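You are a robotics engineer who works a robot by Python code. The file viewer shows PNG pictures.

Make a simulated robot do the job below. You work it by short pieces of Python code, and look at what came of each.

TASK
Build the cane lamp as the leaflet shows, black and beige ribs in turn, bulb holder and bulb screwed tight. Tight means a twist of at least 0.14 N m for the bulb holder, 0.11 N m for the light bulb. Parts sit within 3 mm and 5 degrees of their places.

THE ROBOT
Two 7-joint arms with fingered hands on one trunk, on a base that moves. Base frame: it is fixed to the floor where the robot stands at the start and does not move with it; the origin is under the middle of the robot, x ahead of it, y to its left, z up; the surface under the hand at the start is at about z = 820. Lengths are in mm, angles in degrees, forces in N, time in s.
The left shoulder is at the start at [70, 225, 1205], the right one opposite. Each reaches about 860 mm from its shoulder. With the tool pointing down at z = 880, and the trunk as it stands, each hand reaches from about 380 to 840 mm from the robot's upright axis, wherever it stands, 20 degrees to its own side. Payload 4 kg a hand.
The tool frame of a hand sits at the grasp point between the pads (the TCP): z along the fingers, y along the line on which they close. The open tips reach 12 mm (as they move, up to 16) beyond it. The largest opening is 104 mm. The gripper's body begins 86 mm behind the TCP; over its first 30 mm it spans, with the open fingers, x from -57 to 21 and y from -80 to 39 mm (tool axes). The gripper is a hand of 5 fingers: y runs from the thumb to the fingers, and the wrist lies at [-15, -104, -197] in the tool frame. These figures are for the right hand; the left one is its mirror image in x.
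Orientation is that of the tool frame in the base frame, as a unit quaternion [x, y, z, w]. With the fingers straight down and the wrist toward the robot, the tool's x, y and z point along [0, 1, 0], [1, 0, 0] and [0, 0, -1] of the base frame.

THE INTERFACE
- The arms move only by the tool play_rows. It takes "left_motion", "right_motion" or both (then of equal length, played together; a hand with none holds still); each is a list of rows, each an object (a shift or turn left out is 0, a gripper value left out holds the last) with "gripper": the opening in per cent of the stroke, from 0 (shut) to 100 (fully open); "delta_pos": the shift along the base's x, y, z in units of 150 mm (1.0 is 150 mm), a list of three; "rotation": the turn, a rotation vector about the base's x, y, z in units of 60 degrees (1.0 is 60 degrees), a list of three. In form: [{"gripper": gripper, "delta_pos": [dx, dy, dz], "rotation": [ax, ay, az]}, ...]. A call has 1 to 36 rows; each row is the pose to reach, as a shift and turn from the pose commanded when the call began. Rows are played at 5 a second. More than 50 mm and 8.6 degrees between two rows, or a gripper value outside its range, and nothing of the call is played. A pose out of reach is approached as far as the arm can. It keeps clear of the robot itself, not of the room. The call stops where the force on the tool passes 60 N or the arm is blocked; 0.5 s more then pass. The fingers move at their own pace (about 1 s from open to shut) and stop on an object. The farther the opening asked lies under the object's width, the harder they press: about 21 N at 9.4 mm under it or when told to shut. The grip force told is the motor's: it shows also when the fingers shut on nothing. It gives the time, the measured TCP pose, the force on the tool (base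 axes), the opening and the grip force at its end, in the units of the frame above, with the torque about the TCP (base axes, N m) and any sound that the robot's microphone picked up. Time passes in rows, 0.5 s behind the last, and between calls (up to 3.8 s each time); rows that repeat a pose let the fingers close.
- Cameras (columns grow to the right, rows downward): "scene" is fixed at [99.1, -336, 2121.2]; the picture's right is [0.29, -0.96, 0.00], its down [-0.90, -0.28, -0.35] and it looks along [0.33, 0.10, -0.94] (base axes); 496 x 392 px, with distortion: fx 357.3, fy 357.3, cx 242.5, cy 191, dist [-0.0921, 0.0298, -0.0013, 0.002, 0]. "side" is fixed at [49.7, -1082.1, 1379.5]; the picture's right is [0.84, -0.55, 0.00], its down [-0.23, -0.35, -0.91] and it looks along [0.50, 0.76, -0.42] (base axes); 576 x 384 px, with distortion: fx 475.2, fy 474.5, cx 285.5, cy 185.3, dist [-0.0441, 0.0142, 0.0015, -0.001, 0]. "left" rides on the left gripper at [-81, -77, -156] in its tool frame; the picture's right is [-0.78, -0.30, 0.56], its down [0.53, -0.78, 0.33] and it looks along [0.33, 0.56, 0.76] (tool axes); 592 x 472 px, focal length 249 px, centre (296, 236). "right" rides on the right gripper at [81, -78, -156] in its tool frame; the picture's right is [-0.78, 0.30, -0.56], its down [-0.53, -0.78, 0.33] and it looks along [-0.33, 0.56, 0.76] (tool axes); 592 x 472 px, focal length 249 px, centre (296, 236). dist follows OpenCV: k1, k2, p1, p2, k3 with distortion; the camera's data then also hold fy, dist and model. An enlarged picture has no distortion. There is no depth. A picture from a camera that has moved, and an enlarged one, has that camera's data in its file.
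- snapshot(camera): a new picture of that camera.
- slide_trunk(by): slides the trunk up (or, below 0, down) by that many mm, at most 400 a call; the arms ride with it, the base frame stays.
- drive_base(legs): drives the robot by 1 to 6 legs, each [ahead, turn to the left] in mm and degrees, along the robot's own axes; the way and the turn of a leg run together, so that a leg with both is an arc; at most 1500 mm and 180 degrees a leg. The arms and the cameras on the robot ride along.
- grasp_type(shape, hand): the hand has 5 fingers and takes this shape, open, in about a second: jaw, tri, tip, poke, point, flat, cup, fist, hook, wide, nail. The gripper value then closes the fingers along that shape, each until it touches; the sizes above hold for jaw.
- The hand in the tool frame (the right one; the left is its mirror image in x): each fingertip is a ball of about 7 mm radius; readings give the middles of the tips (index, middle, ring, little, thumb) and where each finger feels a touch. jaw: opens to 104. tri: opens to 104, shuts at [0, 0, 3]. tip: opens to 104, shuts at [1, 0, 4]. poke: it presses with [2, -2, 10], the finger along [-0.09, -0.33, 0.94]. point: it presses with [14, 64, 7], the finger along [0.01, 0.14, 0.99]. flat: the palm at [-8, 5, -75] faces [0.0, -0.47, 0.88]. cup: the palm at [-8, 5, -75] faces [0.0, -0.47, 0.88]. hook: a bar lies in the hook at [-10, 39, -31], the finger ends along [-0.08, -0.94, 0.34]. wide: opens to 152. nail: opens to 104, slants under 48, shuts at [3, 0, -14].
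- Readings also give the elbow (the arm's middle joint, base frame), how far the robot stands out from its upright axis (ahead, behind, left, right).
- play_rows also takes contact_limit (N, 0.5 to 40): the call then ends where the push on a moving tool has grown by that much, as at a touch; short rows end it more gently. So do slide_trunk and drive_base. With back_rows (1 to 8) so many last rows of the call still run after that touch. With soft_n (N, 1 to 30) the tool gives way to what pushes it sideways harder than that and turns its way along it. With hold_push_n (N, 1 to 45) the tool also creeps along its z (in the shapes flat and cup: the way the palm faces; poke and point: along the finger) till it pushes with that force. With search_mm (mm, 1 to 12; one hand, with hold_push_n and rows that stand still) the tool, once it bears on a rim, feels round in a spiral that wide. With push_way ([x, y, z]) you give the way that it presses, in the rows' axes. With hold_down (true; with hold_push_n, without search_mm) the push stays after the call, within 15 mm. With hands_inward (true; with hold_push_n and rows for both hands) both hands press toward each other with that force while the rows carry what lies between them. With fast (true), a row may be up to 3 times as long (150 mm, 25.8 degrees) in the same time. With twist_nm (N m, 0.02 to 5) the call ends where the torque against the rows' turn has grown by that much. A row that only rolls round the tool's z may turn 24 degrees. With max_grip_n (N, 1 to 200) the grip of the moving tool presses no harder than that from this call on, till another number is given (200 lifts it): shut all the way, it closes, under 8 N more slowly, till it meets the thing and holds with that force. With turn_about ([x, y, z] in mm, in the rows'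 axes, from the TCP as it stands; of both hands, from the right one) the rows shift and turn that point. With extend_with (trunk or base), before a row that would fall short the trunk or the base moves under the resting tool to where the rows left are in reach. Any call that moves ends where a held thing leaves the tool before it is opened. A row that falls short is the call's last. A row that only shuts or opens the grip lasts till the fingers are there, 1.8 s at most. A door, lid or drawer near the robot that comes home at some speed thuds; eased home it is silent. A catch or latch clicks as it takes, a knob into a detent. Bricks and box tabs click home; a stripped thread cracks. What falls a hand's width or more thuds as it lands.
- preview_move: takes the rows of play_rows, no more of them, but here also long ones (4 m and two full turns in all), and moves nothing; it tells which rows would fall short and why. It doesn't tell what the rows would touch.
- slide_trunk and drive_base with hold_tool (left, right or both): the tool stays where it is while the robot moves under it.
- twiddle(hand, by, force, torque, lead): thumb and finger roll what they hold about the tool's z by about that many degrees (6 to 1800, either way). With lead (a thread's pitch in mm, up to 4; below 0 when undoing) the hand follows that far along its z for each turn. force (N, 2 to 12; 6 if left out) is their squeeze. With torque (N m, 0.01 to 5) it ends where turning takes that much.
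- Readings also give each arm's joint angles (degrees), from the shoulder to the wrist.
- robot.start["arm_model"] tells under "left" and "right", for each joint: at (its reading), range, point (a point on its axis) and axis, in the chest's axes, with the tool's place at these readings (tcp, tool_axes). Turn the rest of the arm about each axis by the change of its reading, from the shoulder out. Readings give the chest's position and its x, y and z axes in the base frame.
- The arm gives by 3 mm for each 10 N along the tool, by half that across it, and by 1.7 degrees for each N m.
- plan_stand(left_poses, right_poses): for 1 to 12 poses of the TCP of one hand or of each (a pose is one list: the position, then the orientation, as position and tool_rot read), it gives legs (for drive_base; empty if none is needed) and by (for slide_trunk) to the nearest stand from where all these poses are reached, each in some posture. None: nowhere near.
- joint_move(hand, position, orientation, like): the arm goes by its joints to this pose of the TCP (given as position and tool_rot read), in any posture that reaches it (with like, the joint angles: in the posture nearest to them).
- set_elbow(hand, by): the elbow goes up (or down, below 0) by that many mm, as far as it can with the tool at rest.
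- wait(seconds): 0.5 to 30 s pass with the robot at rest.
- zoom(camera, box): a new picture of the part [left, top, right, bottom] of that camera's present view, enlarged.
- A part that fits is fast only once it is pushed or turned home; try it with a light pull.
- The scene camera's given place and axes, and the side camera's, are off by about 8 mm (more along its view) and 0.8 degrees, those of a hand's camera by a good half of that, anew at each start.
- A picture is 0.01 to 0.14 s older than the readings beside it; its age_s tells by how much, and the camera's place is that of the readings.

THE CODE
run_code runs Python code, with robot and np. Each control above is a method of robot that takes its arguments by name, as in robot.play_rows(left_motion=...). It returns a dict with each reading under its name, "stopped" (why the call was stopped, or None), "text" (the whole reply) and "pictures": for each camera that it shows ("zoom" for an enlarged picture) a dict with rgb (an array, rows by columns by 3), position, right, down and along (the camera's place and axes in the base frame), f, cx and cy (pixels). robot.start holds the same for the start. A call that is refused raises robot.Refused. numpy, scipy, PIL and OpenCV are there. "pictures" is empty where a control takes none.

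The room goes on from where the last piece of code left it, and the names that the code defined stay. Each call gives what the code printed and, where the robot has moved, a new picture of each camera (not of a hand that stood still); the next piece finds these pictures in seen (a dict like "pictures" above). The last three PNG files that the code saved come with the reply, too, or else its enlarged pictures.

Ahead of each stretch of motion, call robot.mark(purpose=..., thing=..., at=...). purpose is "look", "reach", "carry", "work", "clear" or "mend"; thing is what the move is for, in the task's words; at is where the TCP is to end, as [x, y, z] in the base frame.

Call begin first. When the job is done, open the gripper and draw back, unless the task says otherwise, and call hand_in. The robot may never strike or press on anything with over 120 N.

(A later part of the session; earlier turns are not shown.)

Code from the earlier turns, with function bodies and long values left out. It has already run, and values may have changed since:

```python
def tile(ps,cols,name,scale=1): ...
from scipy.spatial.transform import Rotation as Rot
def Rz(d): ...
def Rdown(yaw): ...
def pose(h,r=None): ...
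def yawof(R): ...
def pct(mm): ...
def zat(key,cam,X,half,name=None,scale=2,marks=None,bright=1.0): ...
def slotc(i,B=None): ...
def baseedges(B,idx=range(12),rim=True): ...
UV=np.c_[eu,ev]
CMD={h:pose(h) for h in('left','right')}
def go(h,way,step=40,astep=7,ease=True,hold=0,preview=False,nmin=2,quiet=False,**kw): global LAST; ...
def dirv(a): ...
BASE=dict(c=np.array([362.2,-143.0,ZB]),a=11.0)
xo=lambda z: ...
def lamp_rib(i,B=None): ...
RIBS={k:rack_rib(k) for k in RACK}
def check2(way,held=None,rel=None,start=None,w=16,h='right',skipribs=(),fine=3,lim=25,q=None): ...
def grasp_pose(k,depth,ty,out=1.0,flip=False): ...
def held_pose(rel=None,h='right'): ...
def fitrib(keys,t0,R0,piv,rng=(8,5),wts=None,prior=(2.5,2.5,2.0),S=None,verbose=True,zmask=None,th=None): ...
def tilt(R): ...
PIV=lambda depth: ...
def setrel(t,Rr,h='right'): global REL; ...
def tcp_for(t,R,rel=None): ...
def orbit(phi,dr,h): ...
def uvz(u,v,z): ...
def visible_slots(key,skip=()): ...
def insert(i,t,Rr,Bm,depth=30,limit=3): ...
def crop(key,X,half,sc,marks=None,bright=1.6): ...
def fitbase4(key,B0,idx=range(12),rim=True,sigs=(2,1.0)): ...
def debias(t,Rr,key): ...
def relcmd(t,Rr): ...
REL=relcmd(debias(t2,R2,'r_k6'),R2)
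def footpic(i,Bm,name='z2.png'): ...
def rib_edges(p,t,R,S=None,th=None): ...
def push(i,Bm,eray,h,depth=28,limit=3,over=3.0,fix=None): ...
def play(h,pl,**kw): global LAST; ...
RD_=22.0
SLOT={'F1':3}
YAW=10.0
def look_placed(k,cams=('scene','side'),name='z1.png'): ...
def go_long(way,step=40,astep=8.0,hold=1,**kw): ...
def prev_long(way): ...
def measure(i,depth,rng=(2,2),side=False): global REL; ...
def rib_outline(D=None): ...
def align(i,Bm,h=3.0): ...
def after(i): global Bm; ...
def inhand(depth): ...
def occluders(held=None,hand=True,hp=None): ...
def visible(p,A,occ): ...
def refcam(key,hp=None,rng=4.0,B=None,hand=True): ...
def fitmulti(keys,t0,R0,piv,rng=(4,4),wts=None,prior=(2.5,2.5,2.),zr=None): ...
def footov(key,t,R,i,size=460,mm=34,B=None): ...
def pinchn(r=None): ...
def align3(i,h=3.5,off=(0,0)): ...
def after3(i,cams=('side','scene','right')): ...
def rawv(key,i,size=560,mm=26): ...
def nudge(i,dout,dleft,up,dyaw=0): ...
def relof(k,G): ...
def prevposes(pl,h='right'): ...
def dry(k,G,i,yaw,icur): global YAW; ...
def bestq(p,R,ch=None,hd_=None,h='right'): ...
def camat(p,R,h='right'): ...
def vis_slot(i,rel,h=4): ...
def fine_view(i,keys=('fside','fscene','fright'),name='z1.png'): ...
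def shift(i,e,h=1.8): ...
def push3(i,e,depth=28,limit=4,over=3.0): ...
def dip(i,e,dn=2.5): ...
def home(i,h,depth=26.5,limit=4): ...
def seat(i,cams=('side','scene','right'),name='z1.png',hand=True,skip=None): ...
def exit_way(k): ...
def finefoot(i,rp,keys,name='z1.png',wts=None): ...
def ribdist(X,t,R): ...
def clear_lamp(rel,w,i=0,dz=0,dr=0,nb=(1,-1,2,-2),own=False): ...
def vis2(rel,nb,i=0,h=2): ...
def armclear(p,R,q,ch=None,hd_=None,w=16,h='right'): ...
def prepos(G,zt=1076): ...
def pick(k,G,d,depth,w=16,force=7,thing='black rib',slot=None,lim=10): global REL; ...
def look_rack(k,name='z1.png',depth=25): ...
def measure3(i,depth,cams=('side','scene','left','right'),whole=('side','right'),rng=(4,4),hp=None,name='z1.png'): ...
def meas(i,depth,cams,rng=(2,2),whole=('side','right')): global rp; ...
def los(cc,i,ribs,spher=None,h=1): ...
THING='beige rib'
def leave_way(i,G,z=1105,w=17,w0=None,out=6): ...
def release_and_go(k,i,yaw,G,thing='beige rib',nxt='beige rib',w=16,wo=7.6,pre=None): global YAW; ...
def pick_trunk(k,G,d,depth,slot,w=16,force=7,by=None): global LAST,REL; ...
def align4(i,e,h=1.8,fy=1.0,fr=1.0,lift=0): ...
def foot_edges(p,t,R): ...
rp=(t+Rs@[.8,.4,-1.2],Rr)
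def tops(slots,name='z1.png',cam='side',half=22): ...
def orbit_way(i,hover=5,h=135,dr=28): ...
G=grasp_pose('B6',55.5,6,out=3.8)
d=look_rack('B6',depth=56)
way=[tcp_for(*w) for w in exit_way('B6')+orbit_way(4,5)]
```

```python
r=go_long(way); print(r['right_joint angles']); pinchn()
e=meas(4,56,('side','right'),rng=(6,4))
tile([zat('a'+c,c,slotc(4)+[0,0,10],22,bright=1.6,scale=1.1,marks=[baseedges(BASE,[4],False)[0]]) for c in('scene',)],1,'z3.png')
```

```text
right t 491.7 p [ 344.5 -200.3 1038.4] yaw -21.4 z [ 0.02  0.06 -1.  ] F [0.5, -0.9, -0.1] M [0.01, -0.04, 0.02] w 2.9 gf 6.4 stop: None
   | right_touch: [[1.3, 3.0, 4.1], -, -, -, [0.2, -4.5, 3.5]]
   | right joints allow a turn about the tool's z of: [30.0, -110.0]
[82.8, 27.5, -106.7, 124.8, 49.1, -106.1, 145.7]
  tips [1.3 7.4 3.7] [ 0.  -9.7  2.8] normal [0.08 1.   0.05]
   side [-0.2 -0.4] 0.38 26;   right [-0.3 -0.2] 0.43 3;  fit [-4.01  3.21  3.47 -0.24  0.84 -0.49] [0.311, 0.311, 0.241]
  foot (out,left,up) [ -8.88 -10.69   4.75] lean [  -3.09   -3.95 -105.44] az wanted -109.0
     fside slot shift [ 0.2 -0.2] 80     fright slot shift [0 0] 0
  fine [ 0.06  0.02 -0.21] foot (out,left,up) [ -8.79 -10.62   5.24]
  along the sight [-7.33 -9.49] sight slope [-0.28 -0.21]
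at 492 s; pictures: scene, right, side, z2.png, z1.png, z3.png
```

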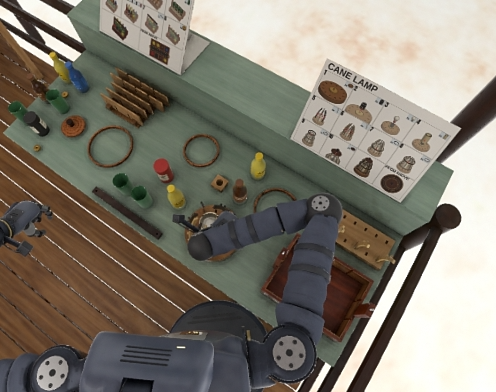

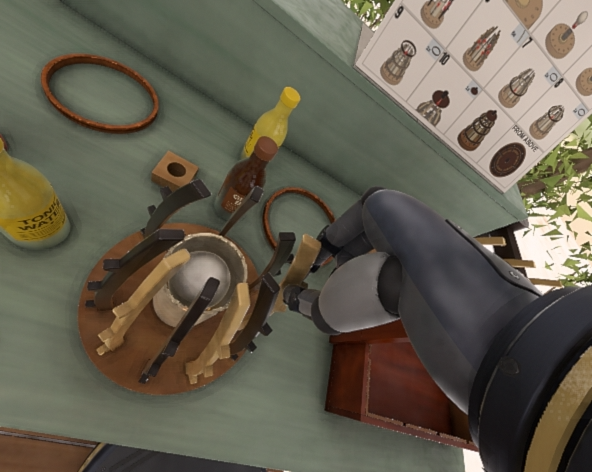

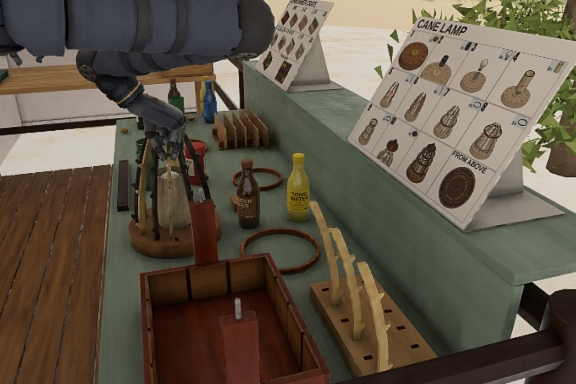

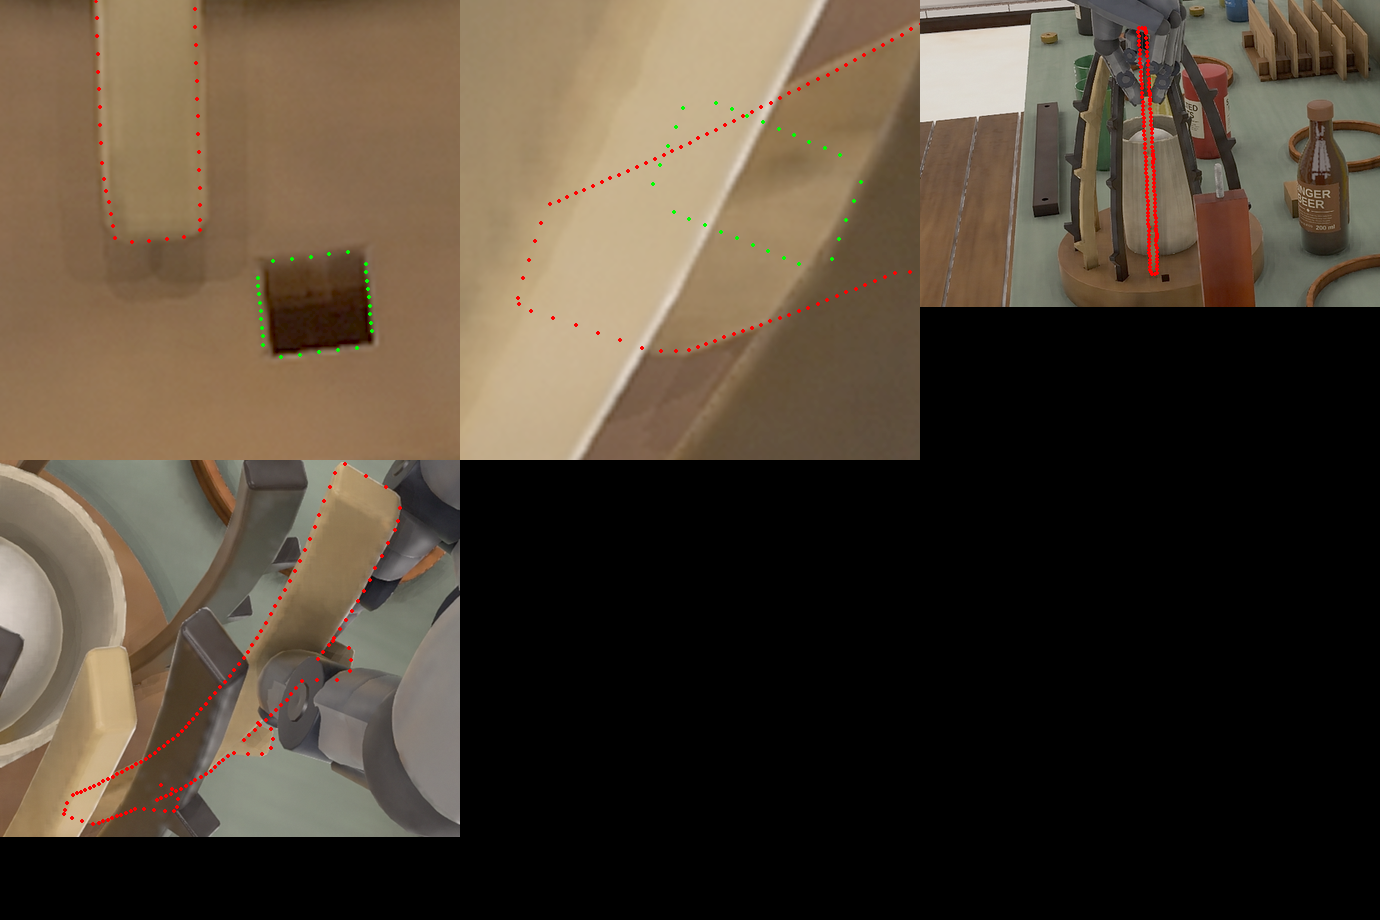

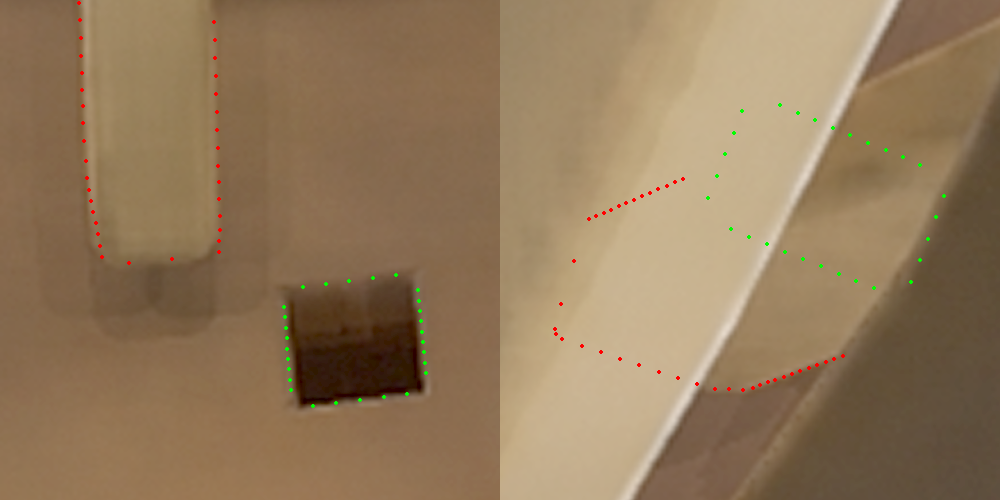

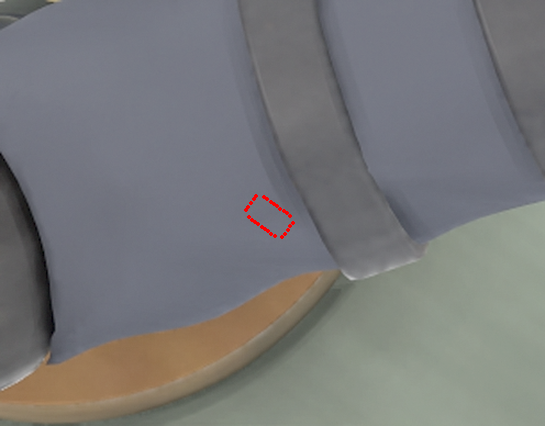

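```python
def align4(i,e,h=1.8,fy=1.0,fr=1.0,fp=1.0,lift=0):
    """turn the rib upright about its foot and put the foot h over the slot"""
    p,R=CMD['right']; pm,Rm=pose('right'); t,Rr=rp; ts,Rs=lamp_rib(i); foot=t-21.3*Rr[:,2]+p-pm
    v=Rs@((Rot.from_matrix(Rs@Rr.T).as_rotvec()@Rs)*[fr,fp,fy]); D=Rot.from_rotvec(v).as_matrix(); p1=foot+D@(p-foot)+Rs@[-e[0],-e[1],h-e[2]]
    return go('right',([(p+[0,0,lift],R)] if lift else [])+[(p1,D@R)],step=4,astep=2.0,hold=1)
r=align4(4,e,2.6,fp=0.0,fr=.9,fy=.9); pinchn()
e=meas(4,56,('side','right'),rng=(5,3))
```

```text
right t 493.0 p [ 342.1 -209.  1035.2] yaw -25.0 z [ 0.09  0.04 -1.  ] F [-0.9, -0.3, 0.0] M [-0.03, 0.0, 0.01] w 2.9 gf 5.5 stop: None
   | right_touch: [[0.6, 3.1, 4.2], -, -, -, [0.7, -4.5, 3.2]]
   | right joints allow a turn about the tool's z of: [20.0, -110.0]
  tips [1.3 7.4 3.7] [ 0.  -9.7  2.8] normal [0.08 1.   0.05]
   side [-0.2 -0.4] 0.33 25;   right [ 2.  -1.5] 0.42 3;  fit [ 0.08  0.12 -5.46  0.05  1.28  0.4 ] [0.292, 0.286, 0.285]
  foot (out,left,up) [-0.69  0.05  1.47] lean [  -3.05   -0.43 -114.24] az wanted -109.0
     fside slot shift [-0.1 -0.2] 80     fright slot shift [0 0] 0
  fine [ 0.18 -0.26 -0.29] foot (out,left,up) [-0.47 -0.21  1.88]
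  along the sight [0.04 0.23] sight slope [-0.27 -0.24]
at 493 s; pictures: scene, right, side, z2.png, z1.png
```

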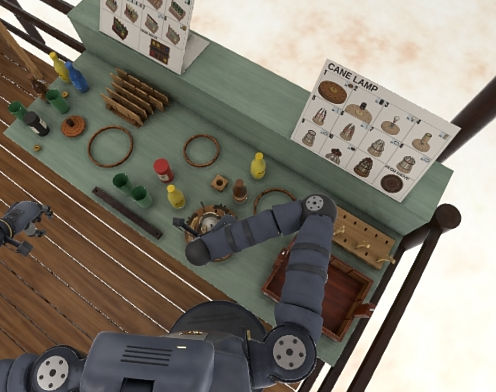

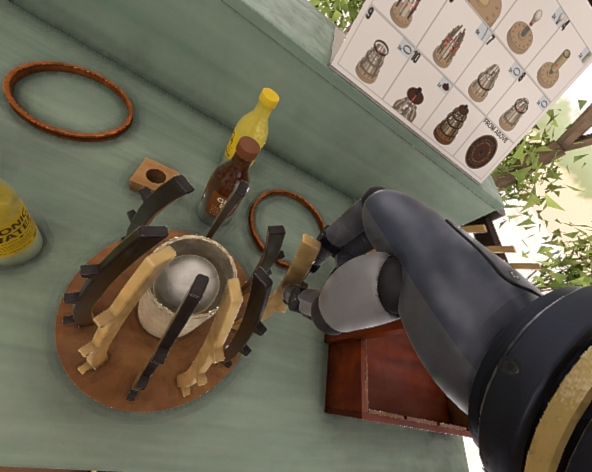

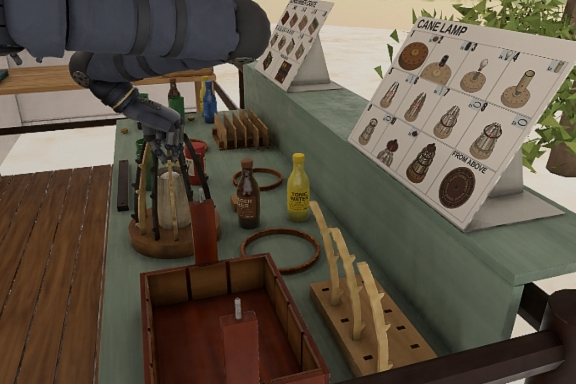

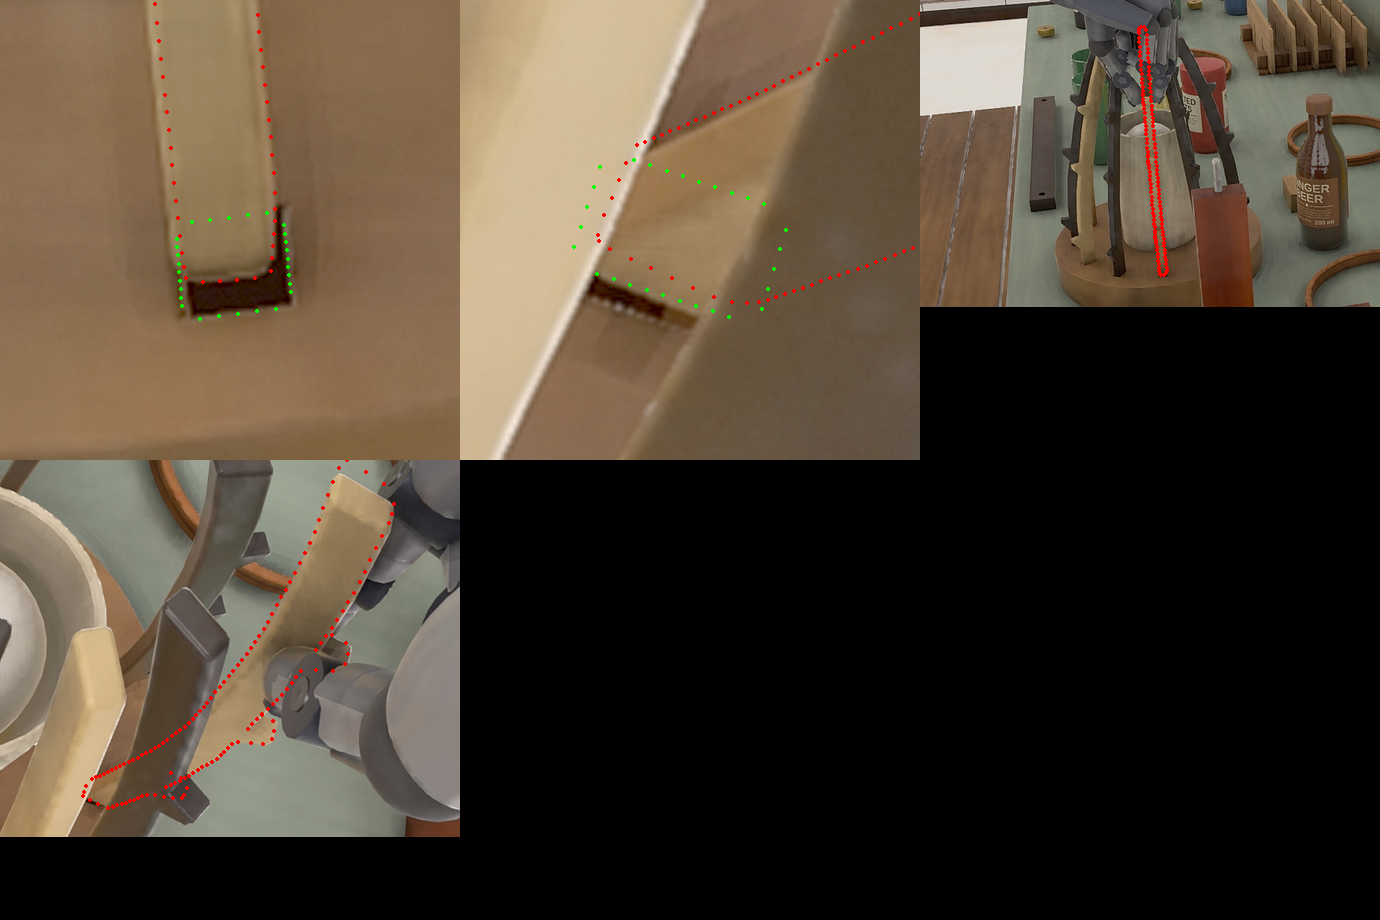

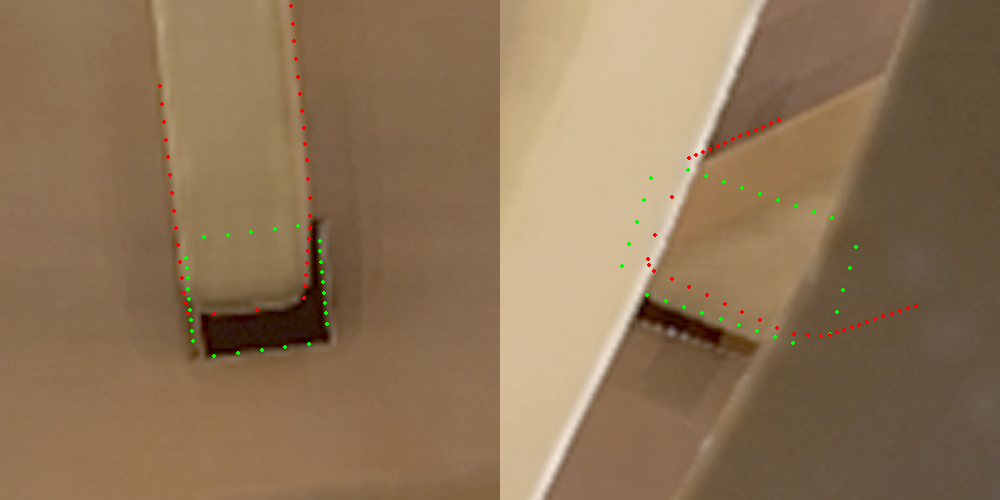

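```python
def fix(i,dout,dleft,up,dyaw=0):
    p,R=CMD['right']; ts,Rs=lamp_rib(i); t,Rr=rp; foot=t-21.3*Rr[:,2]+(p-pose('right')[0]); D=Rz(dyaw); p1=foot+D@(p-foot)+Rs@[dout,dleft,up]
    return play('right',[((p+p1)/2,Rz(dyaw/2)@R,None),(p1,D@R,None),(p1,D@R,None)])
r=fix(4,-.2,.25,-.9,2.5); pinchn()
e=meas(4,56,('side','right'),rng=(3,1))
```

```text
right t 493.8 p [ 341.  -208.4 1033.2] yaw -22.7 z [ 0.08  0.04 -1.  ] F [-0.2, -0.4, -0.9] M [0.0, -0.01, -0.01] w 2.9 gf 6.0 stop: None
   | right_touch: [[0.7, 3.0, 3.8], -, -, -, [0.0, -4.2, 2.7]]
   | right joints allow a turn about the tool's z of: [20.0, -110.0]
  tips [1.3 7.4 3.7] [ 0.  -9.7  2.8] normal [0.08 1.   0.05]
   side [-0.2 -0.3] 0.33 29;   right [ 2.5 -0.6] 0.41 4;  fit [ 0.36  0.71 -1.91  1.54  0.79 -1.72] [0.283, 0.283, 0.283]
  foot (out,left,up) [-1.17  0.08 -2.51] lean [  -3.65   -0.26 -113.94] az wanted -109.0
     fside slot shift [-0.5 -0.2] 53     fright slot shift [0 0] 0
  fine [ 0.01  0.46 -0.48] foot (out,left,up) [-1.11  0.54 -2.29]
  along the sight [-1.71 -0.03] sight slope [-0.26 -0.25]
at 494 s; pictures: scene, side, z2.png, z1.png
```

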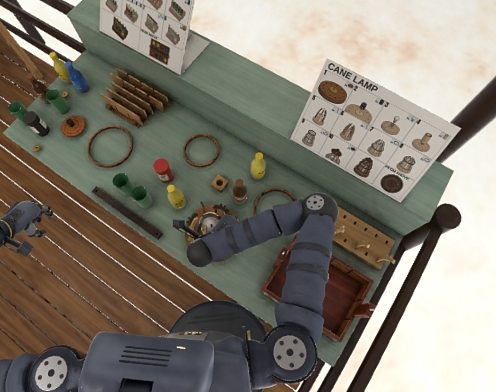

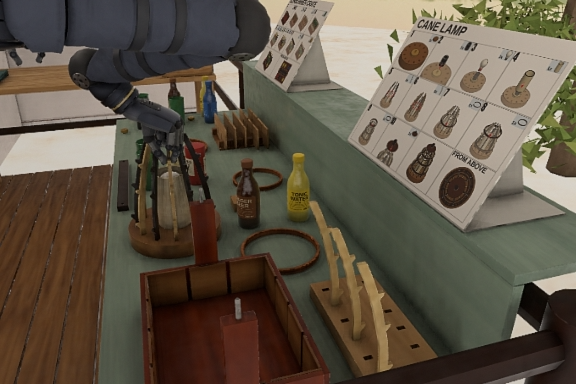

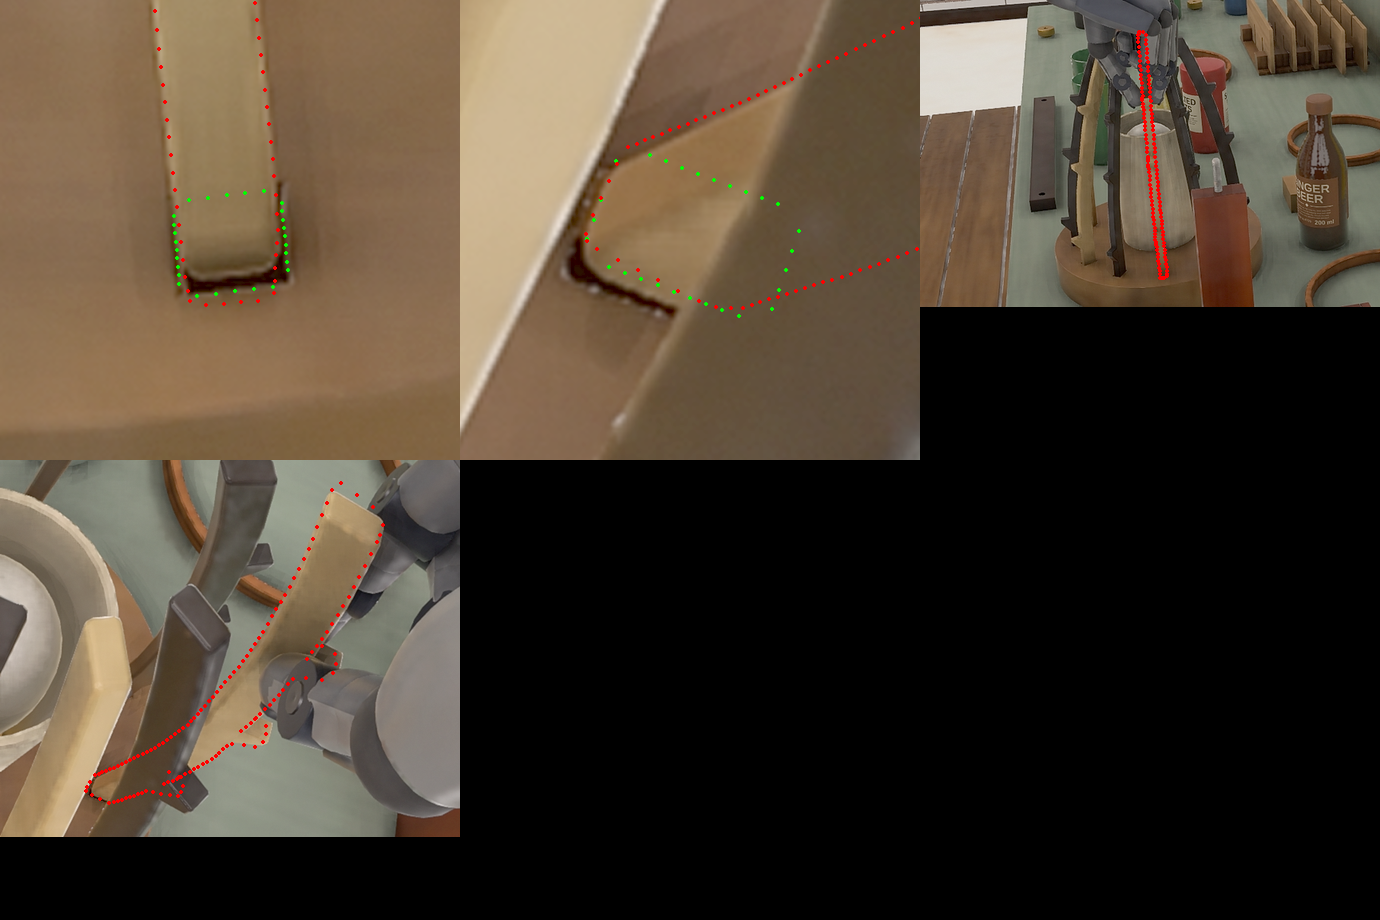

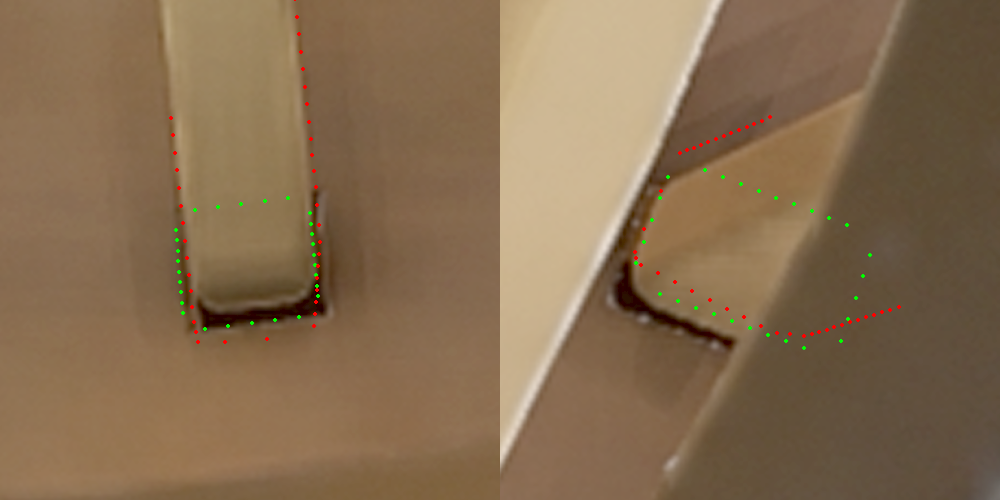

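```python
def home2(i,h,pitch,dty=0,depth=24,limit=3.5,cor=(0,0),preview=False):
    p,R=CMD['right']; ts,Rs=lamp_rib(i); o=Rs[:,0]; pv=np.array([.8,0,3.7]); c=p+R@pv+Rs@[cor[0],cor[1],0]; pl=[]
    ds=list(np.linspace(-h,3.2,int(np.ceil((h+3.2)/1.6))+1)[1:])+[5.5,8,11,14,16.5,19,21.5,depth]
    for dd in ds:
        f=np.clip((dd-3)/11,0,1); g=np.clip((dd-5)/14,0,1); Rk=R@Rot.from_euler('y',dty*g,degrees=True).as_matrix()
        pl.append((c+o*np.radians(pitch)*174*f-[0,0,dd+h]-Rk@pv,Rk,None))
    r=prevposes(pl)
    if preview or not r['text'].startswith('every'): return r
    robot.mark(purpose='work',thing=THING,at=(pl[-1][0]+[0,0,depth-20]).tolist())
    r=play('right',pl,contact_limit=limit); print('  foot is about %.1f mm into the slot'%(p[2]-CMD['right'][0][2]-h)); return r
r=home2(4,0.2,-2.7,dty=7,cor=(0,.1))
x=seat(4,cams=('side',)); tops([1,3,4,5,6,7,8,9,11],name='z2.png',half=30);
```

```text
preview: every row is in reach
right t 496.8 p [ 345.1 -200.  1012.1] yaw -22.6 z [ 0.13  0.16 -0.98] F [0.2, 0.0, 2.5] M [-0.01, 0.03, 0.01] w 3.2 gf 5.4 stop: stopped in row 11 (right hand): the force on the tool changed by as much as was asked; the commanded pose now lies on the row's line, as far along as the tool got
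   | right_touch: [[0.9, 1.9, 4.1], -, -, -, [1.3, -4.7, 2.4]]
   | right joints allow a turn about the tool's z of: [30.0, -120.0]
   | stopped in row 11 (right hand): the force on the tool changed by as much as was asked; the commanded pose now lies on the row's line, as far along as the tool got
  foot is about 21.8 mm into the slot
  slot 4 off (out,left,up) [ 0.   -0.36  1.53] lean [  -0.37   -0.54 -109.  ]
at 497 s; pictures: scene, right, side, z1.png, z2.png
```

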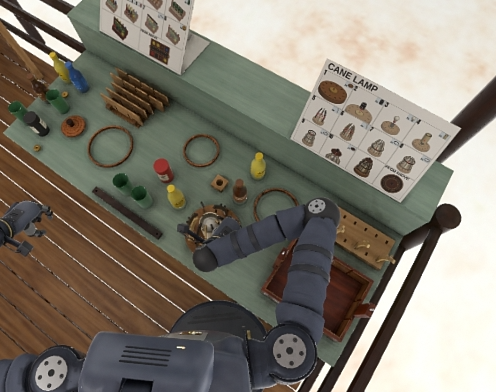

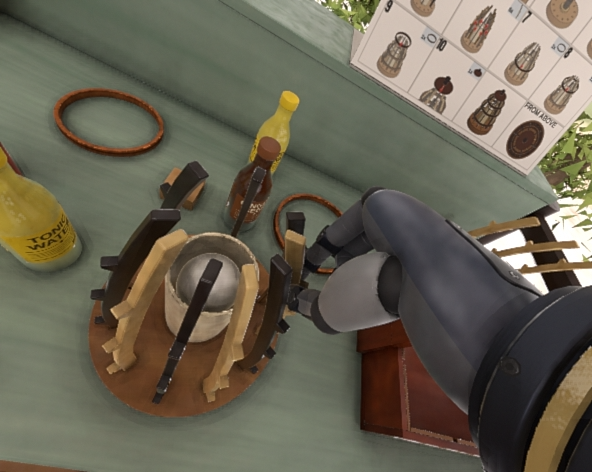

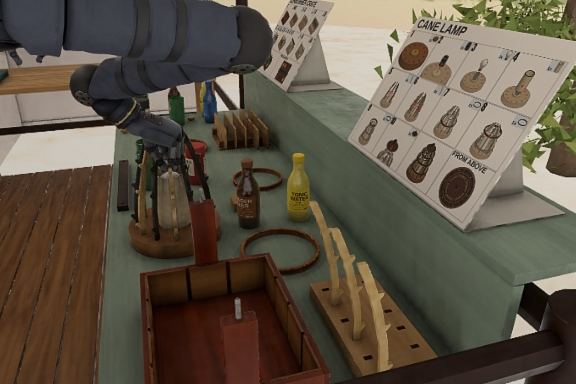

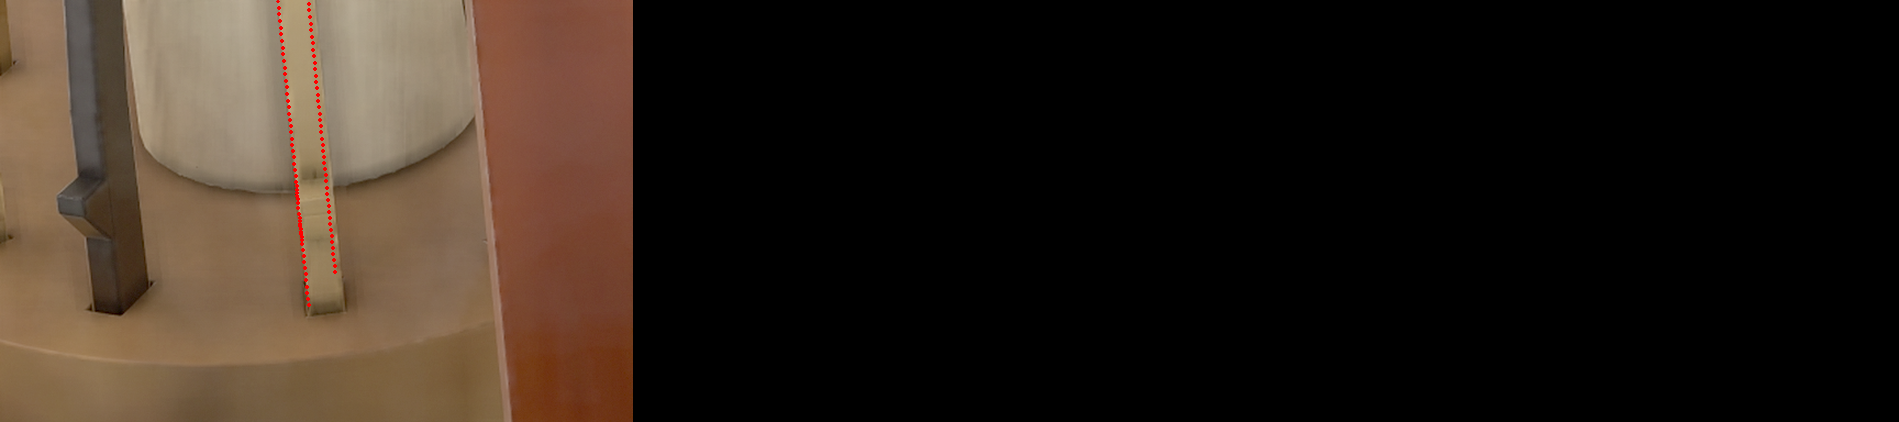

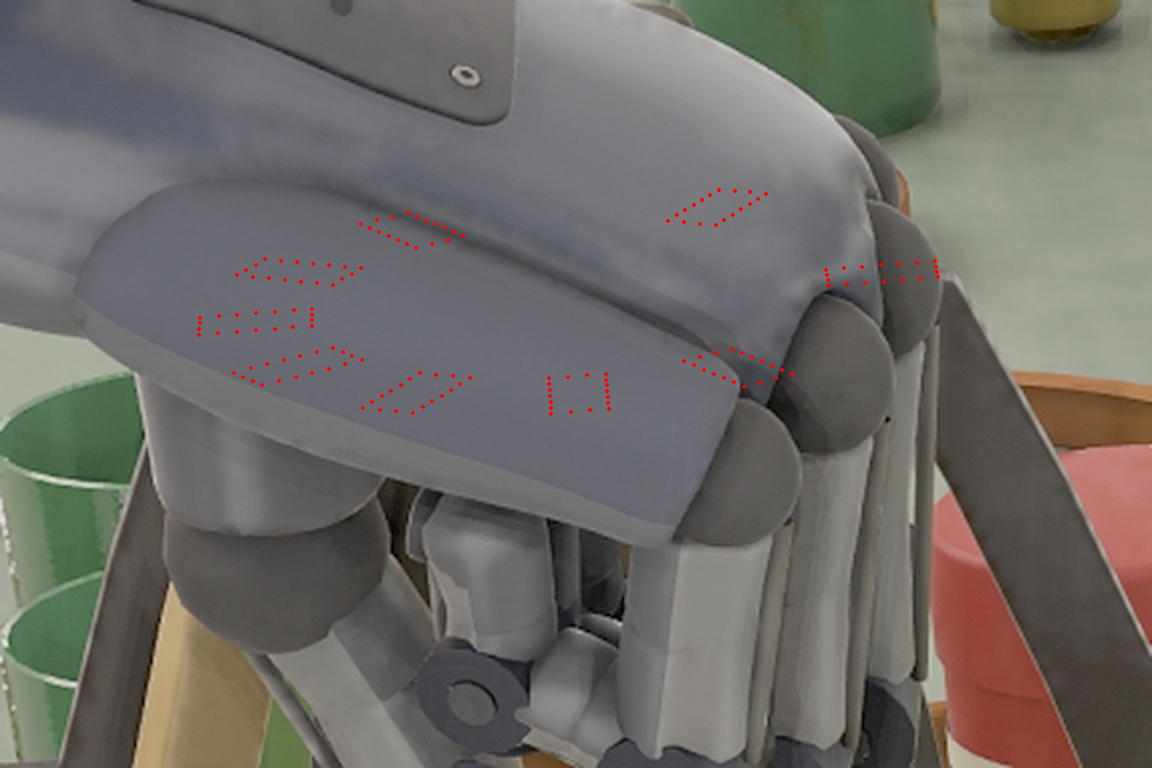

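```python
RIBS['B6']=lamp_rib(4); SLOT['B6']=4
G=grasp_pose('F2',56,23,out=3); r=dry('F2',G,0,-19,4)
```

```text
ik 49 [ 50.  81. -70.  68. 136. -76. -70.] [((2.9, 'ttip', '1/53'), 'hand-ribs')]
  ik 0 [ 60.  29. -63.  72. 102. -77. -38.] [((1.2, 'idip', '59/59'), 'hand-ribs'), ((8.9, '', '59/59'), 'rib-ribs'), ((16.3, '', '59/59'), 'rib-ltube')]
  preview: right hand would fall short: row 5, 6, 7, 8 (row 5: joint 4 at its end (1 is at the shoulder); short by 6.0 mm and 2.0 degrees; another posture of the arm reaches the last pose; with extend_with the robot looks for a place from which the rows are in reach)
at 497 s; pictures: scene, side
```

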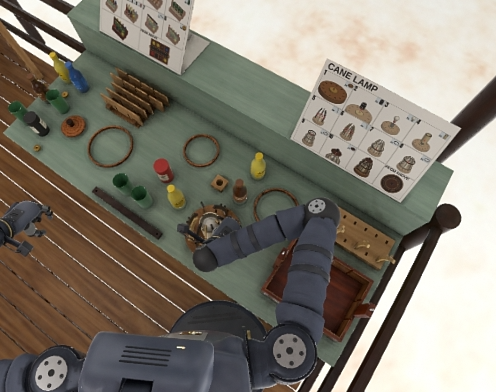

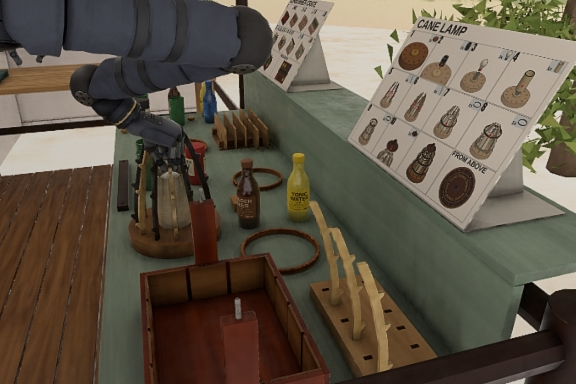

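```python
BULGE=0
def leave_way(i,G,z=1105,w=17,w0=None,out=6):
    p,R=CMD['right']; o=dirv(BASE['a']-30*i); pre=prepos(G)
    y0=YAW; y1=(yawof(G[1])+60)%360-60; n=max(2 if not BULGE else 3,int(np.ceil(abs(y1-y0)/60)))
    way=[(p+o*9+[0,0,7],R,None),(p+o*16+[0,0,30],R,None),(np.r_[(p+16*o)[:2],1080],R,None)]; top=way[-1][0]
    D0=Rdown(y0).T@R; D1=Rdown(y1).T@G[1]
    for f in np.arange(1,n+1)/(n+1):
        D=D0@Rot.from_rotvec(f*Rot.from_matrix(D0.T@D1).as_rotvec()).as_matrix(); g=min(1,max(0,(f-.1)/.85))
        way.append((np.r_[(top+g*(pre-top)+UV[:,0]*BULGE*np.sin(np.pi*f**.7))[:2],z],Rdown(y0+f*(y1-y0))@D,pct(w)))
    return way+[(pre,G[1],pct(w))]
BULGE=70; r=dry('F2',G,0,-19,4)
```

```text
ik 0 [ 48.  81. -68.  69. 136. -76. -70.] [((2.9, 'ttip', '1/53'), 'hand-ribs')]
  ik 0 [ 60.  29. -63.  72. 102. -77. -38.] [((1.2, 'idip', '59/59'), 'hand-ribs'), ((8.9, '', '59/59'), 'rib-ribs'), ((16.3, '', '59/59'), 'rib-ltube')]
  preview: every row is in reach
at 497 s; pictures: scene, side
```

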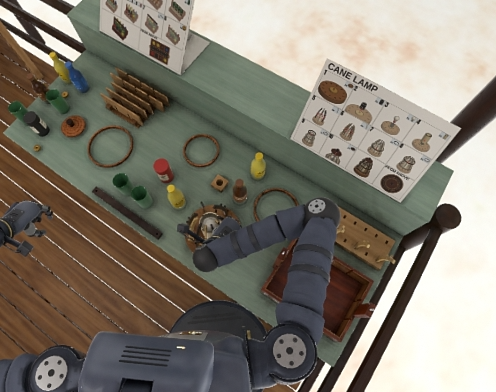

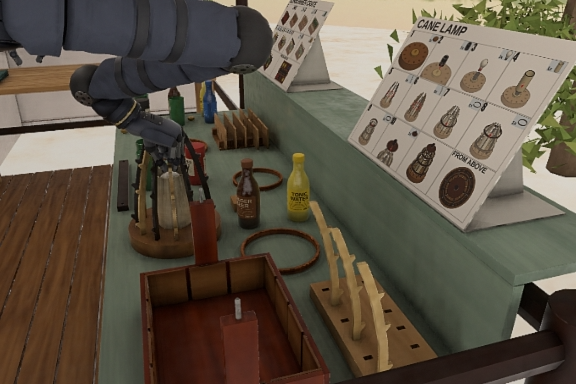

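```python
r=release_and_go('B6',4,-19,G,wo=8); BULGE=0
tops([1,3,4,5,6,7,8,9,11],name='z2.png'); d=look_rack('F2',depth=56)
```

```text
ik 0 [ 56.  83. -70.  70. 135. -80. -66.] [((-0.3, 'ttip', '1/48'), 'hand-ribs')]
  preview: every row is in reach
right t 497.6 p [ 345.2 -200.  1011.6] yaw -22.6 z [ 0.13  0.16 -0.98] F [0.9, 0.9, -0.2] M [-0.01, 0.0, 0.03] w 6.0 gf 0.0 stop: None
   | right_mean force: [-0.31, -0.2, 0.96]
   | right joints allow a turn about the tool's z of: [30.0, -120.0]
  tips [1.3 9.  4.3] [  0.8 -12.7   2.4] normal [0.02 1.   0.09]
right t 502.1 p [ 479.  -567.  1077.7] yaw 73.6 z [-0.38  0.12 -0.92] F [0.4, 0.8, 0.1] M [-0.04, 0.02, 0.03] w 16.2 gf 0.1 stop: None
   | right joints allow a turn about the tool's z of: [220.0, -60.0]
[90.6, 82.7, -111.5, 69.3, 142.1, -77.5, -69.7]
  F2 pinch place off (out,left,up) [-0.2 -0.4  0.4] 0.34
at 502 s; pictures: scene, right, side, z2.png, z1.png
```

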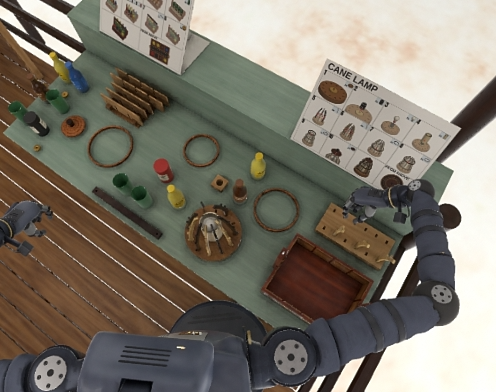

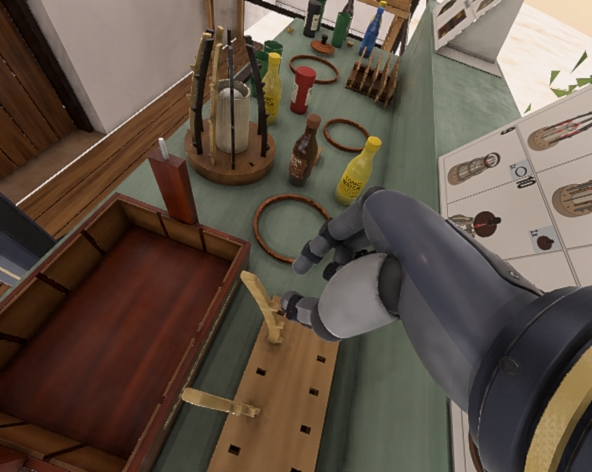

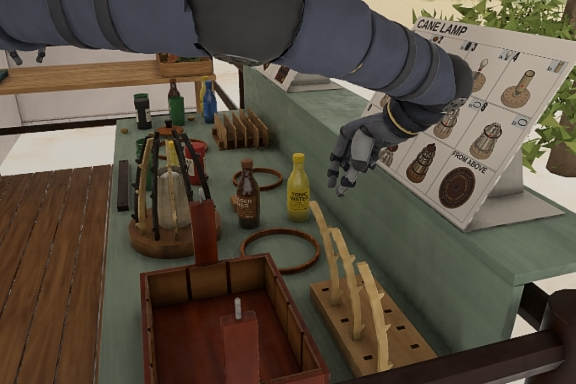

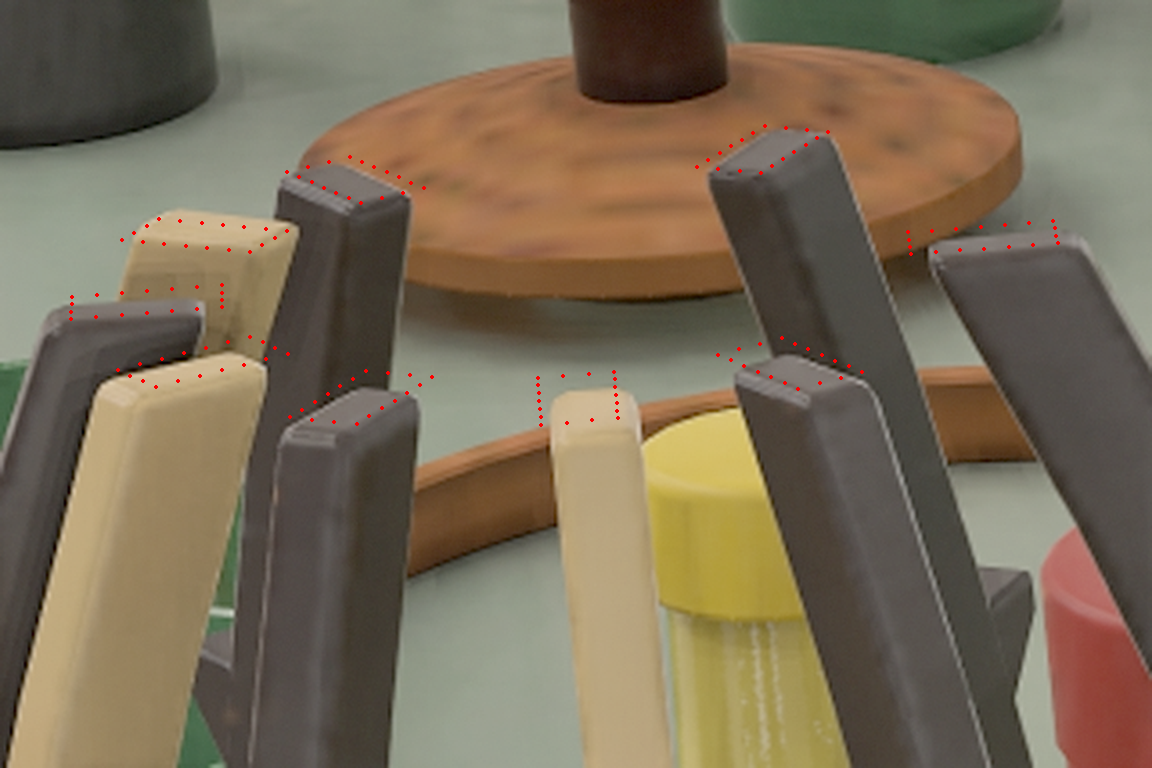

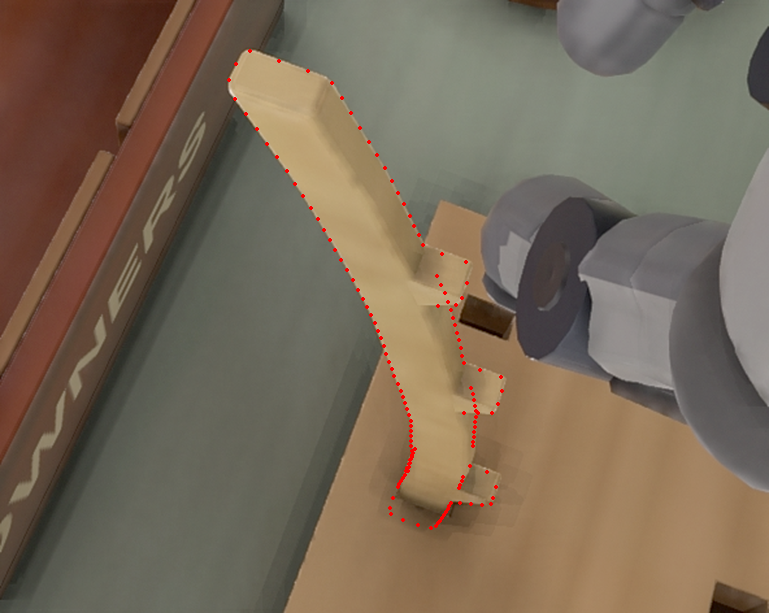

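```python
r=pick('F2',G,d,56,force=7.5,slot=0,thing=THING)
way=[tcp_for(*w) for w in exit_way('F2')+orbit_way(0,5)]
q=check2(way,'F2',REL,w=3); print(prev_long(way)); print('pinch on the rib',(np.array([.8,-.5,4])-REL[0])@REL[1])
```

```text
right t 505.3 p [ 468.2 -564.5  999.9] yaw 73.5 z [-0.38  0.11 -0.92] F [-0.1, -0.4, -0.1] M [-0.01, 0.0, -0.01] w 3.9 gf 7.4 stop: None
   | right_mean force: [0.2, 0.06, 0.15]
   | right_touch: [[2.0, 3.0, 3.8], -, -, -, [-0.2, -5.1, 2.6]]
   | right joints allow a turn about the tool's z of: [250.0, -60.0]
  tips [2.1 6.9 4. ] [ 0.3 -9.9  1.9] normal [0.11 0.99 0.12]
right t 507.2 p [ 467.8 -564.8 1033.1] yaw 73.5 z [-0.38  0.12 -0.92] F [0.4, -0.4, -0.4] M [-0.03, -0.01, 0.02] w 3.9 gf 7.4 stop: None
   | right_touch: [[1.7, 2.4, 3.5], -, -, -, [1.0, -4.8, 1.9]]
   | right joints allow a turn about the tool's z of: [240.0, -70.0]
  tips [2.1 6.9 4. ] [ 0.3 -9.9  1.9] normal [0.11 0.99 0.12]
  fit [-1.18  1.44  7.05 -2.07 -2.98  0.26] [np.float64(0.321), np.float64(0.224), np.float64(0.224)]
  in hand: lean [-1.67 -0.89 -9.41] 0.32
  foot in the tool frame [-74.79  -3.52 136.8 ]
  ik 0 [ 58.  33. -62.  78. 101. -71. -31.] [((12.0, 'tIP', '58/58'), 'hand-ribs'), ((13.5, '', '58/58'), 'rib-ribs'), ((22.6, '', '58/58'), 'rib-ltube')]
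  preview: every row is in reach
True
pinch on the rib [-20.73   2.08 151.41]
at 507 s; pictures: scene, right, side, z1.png
```

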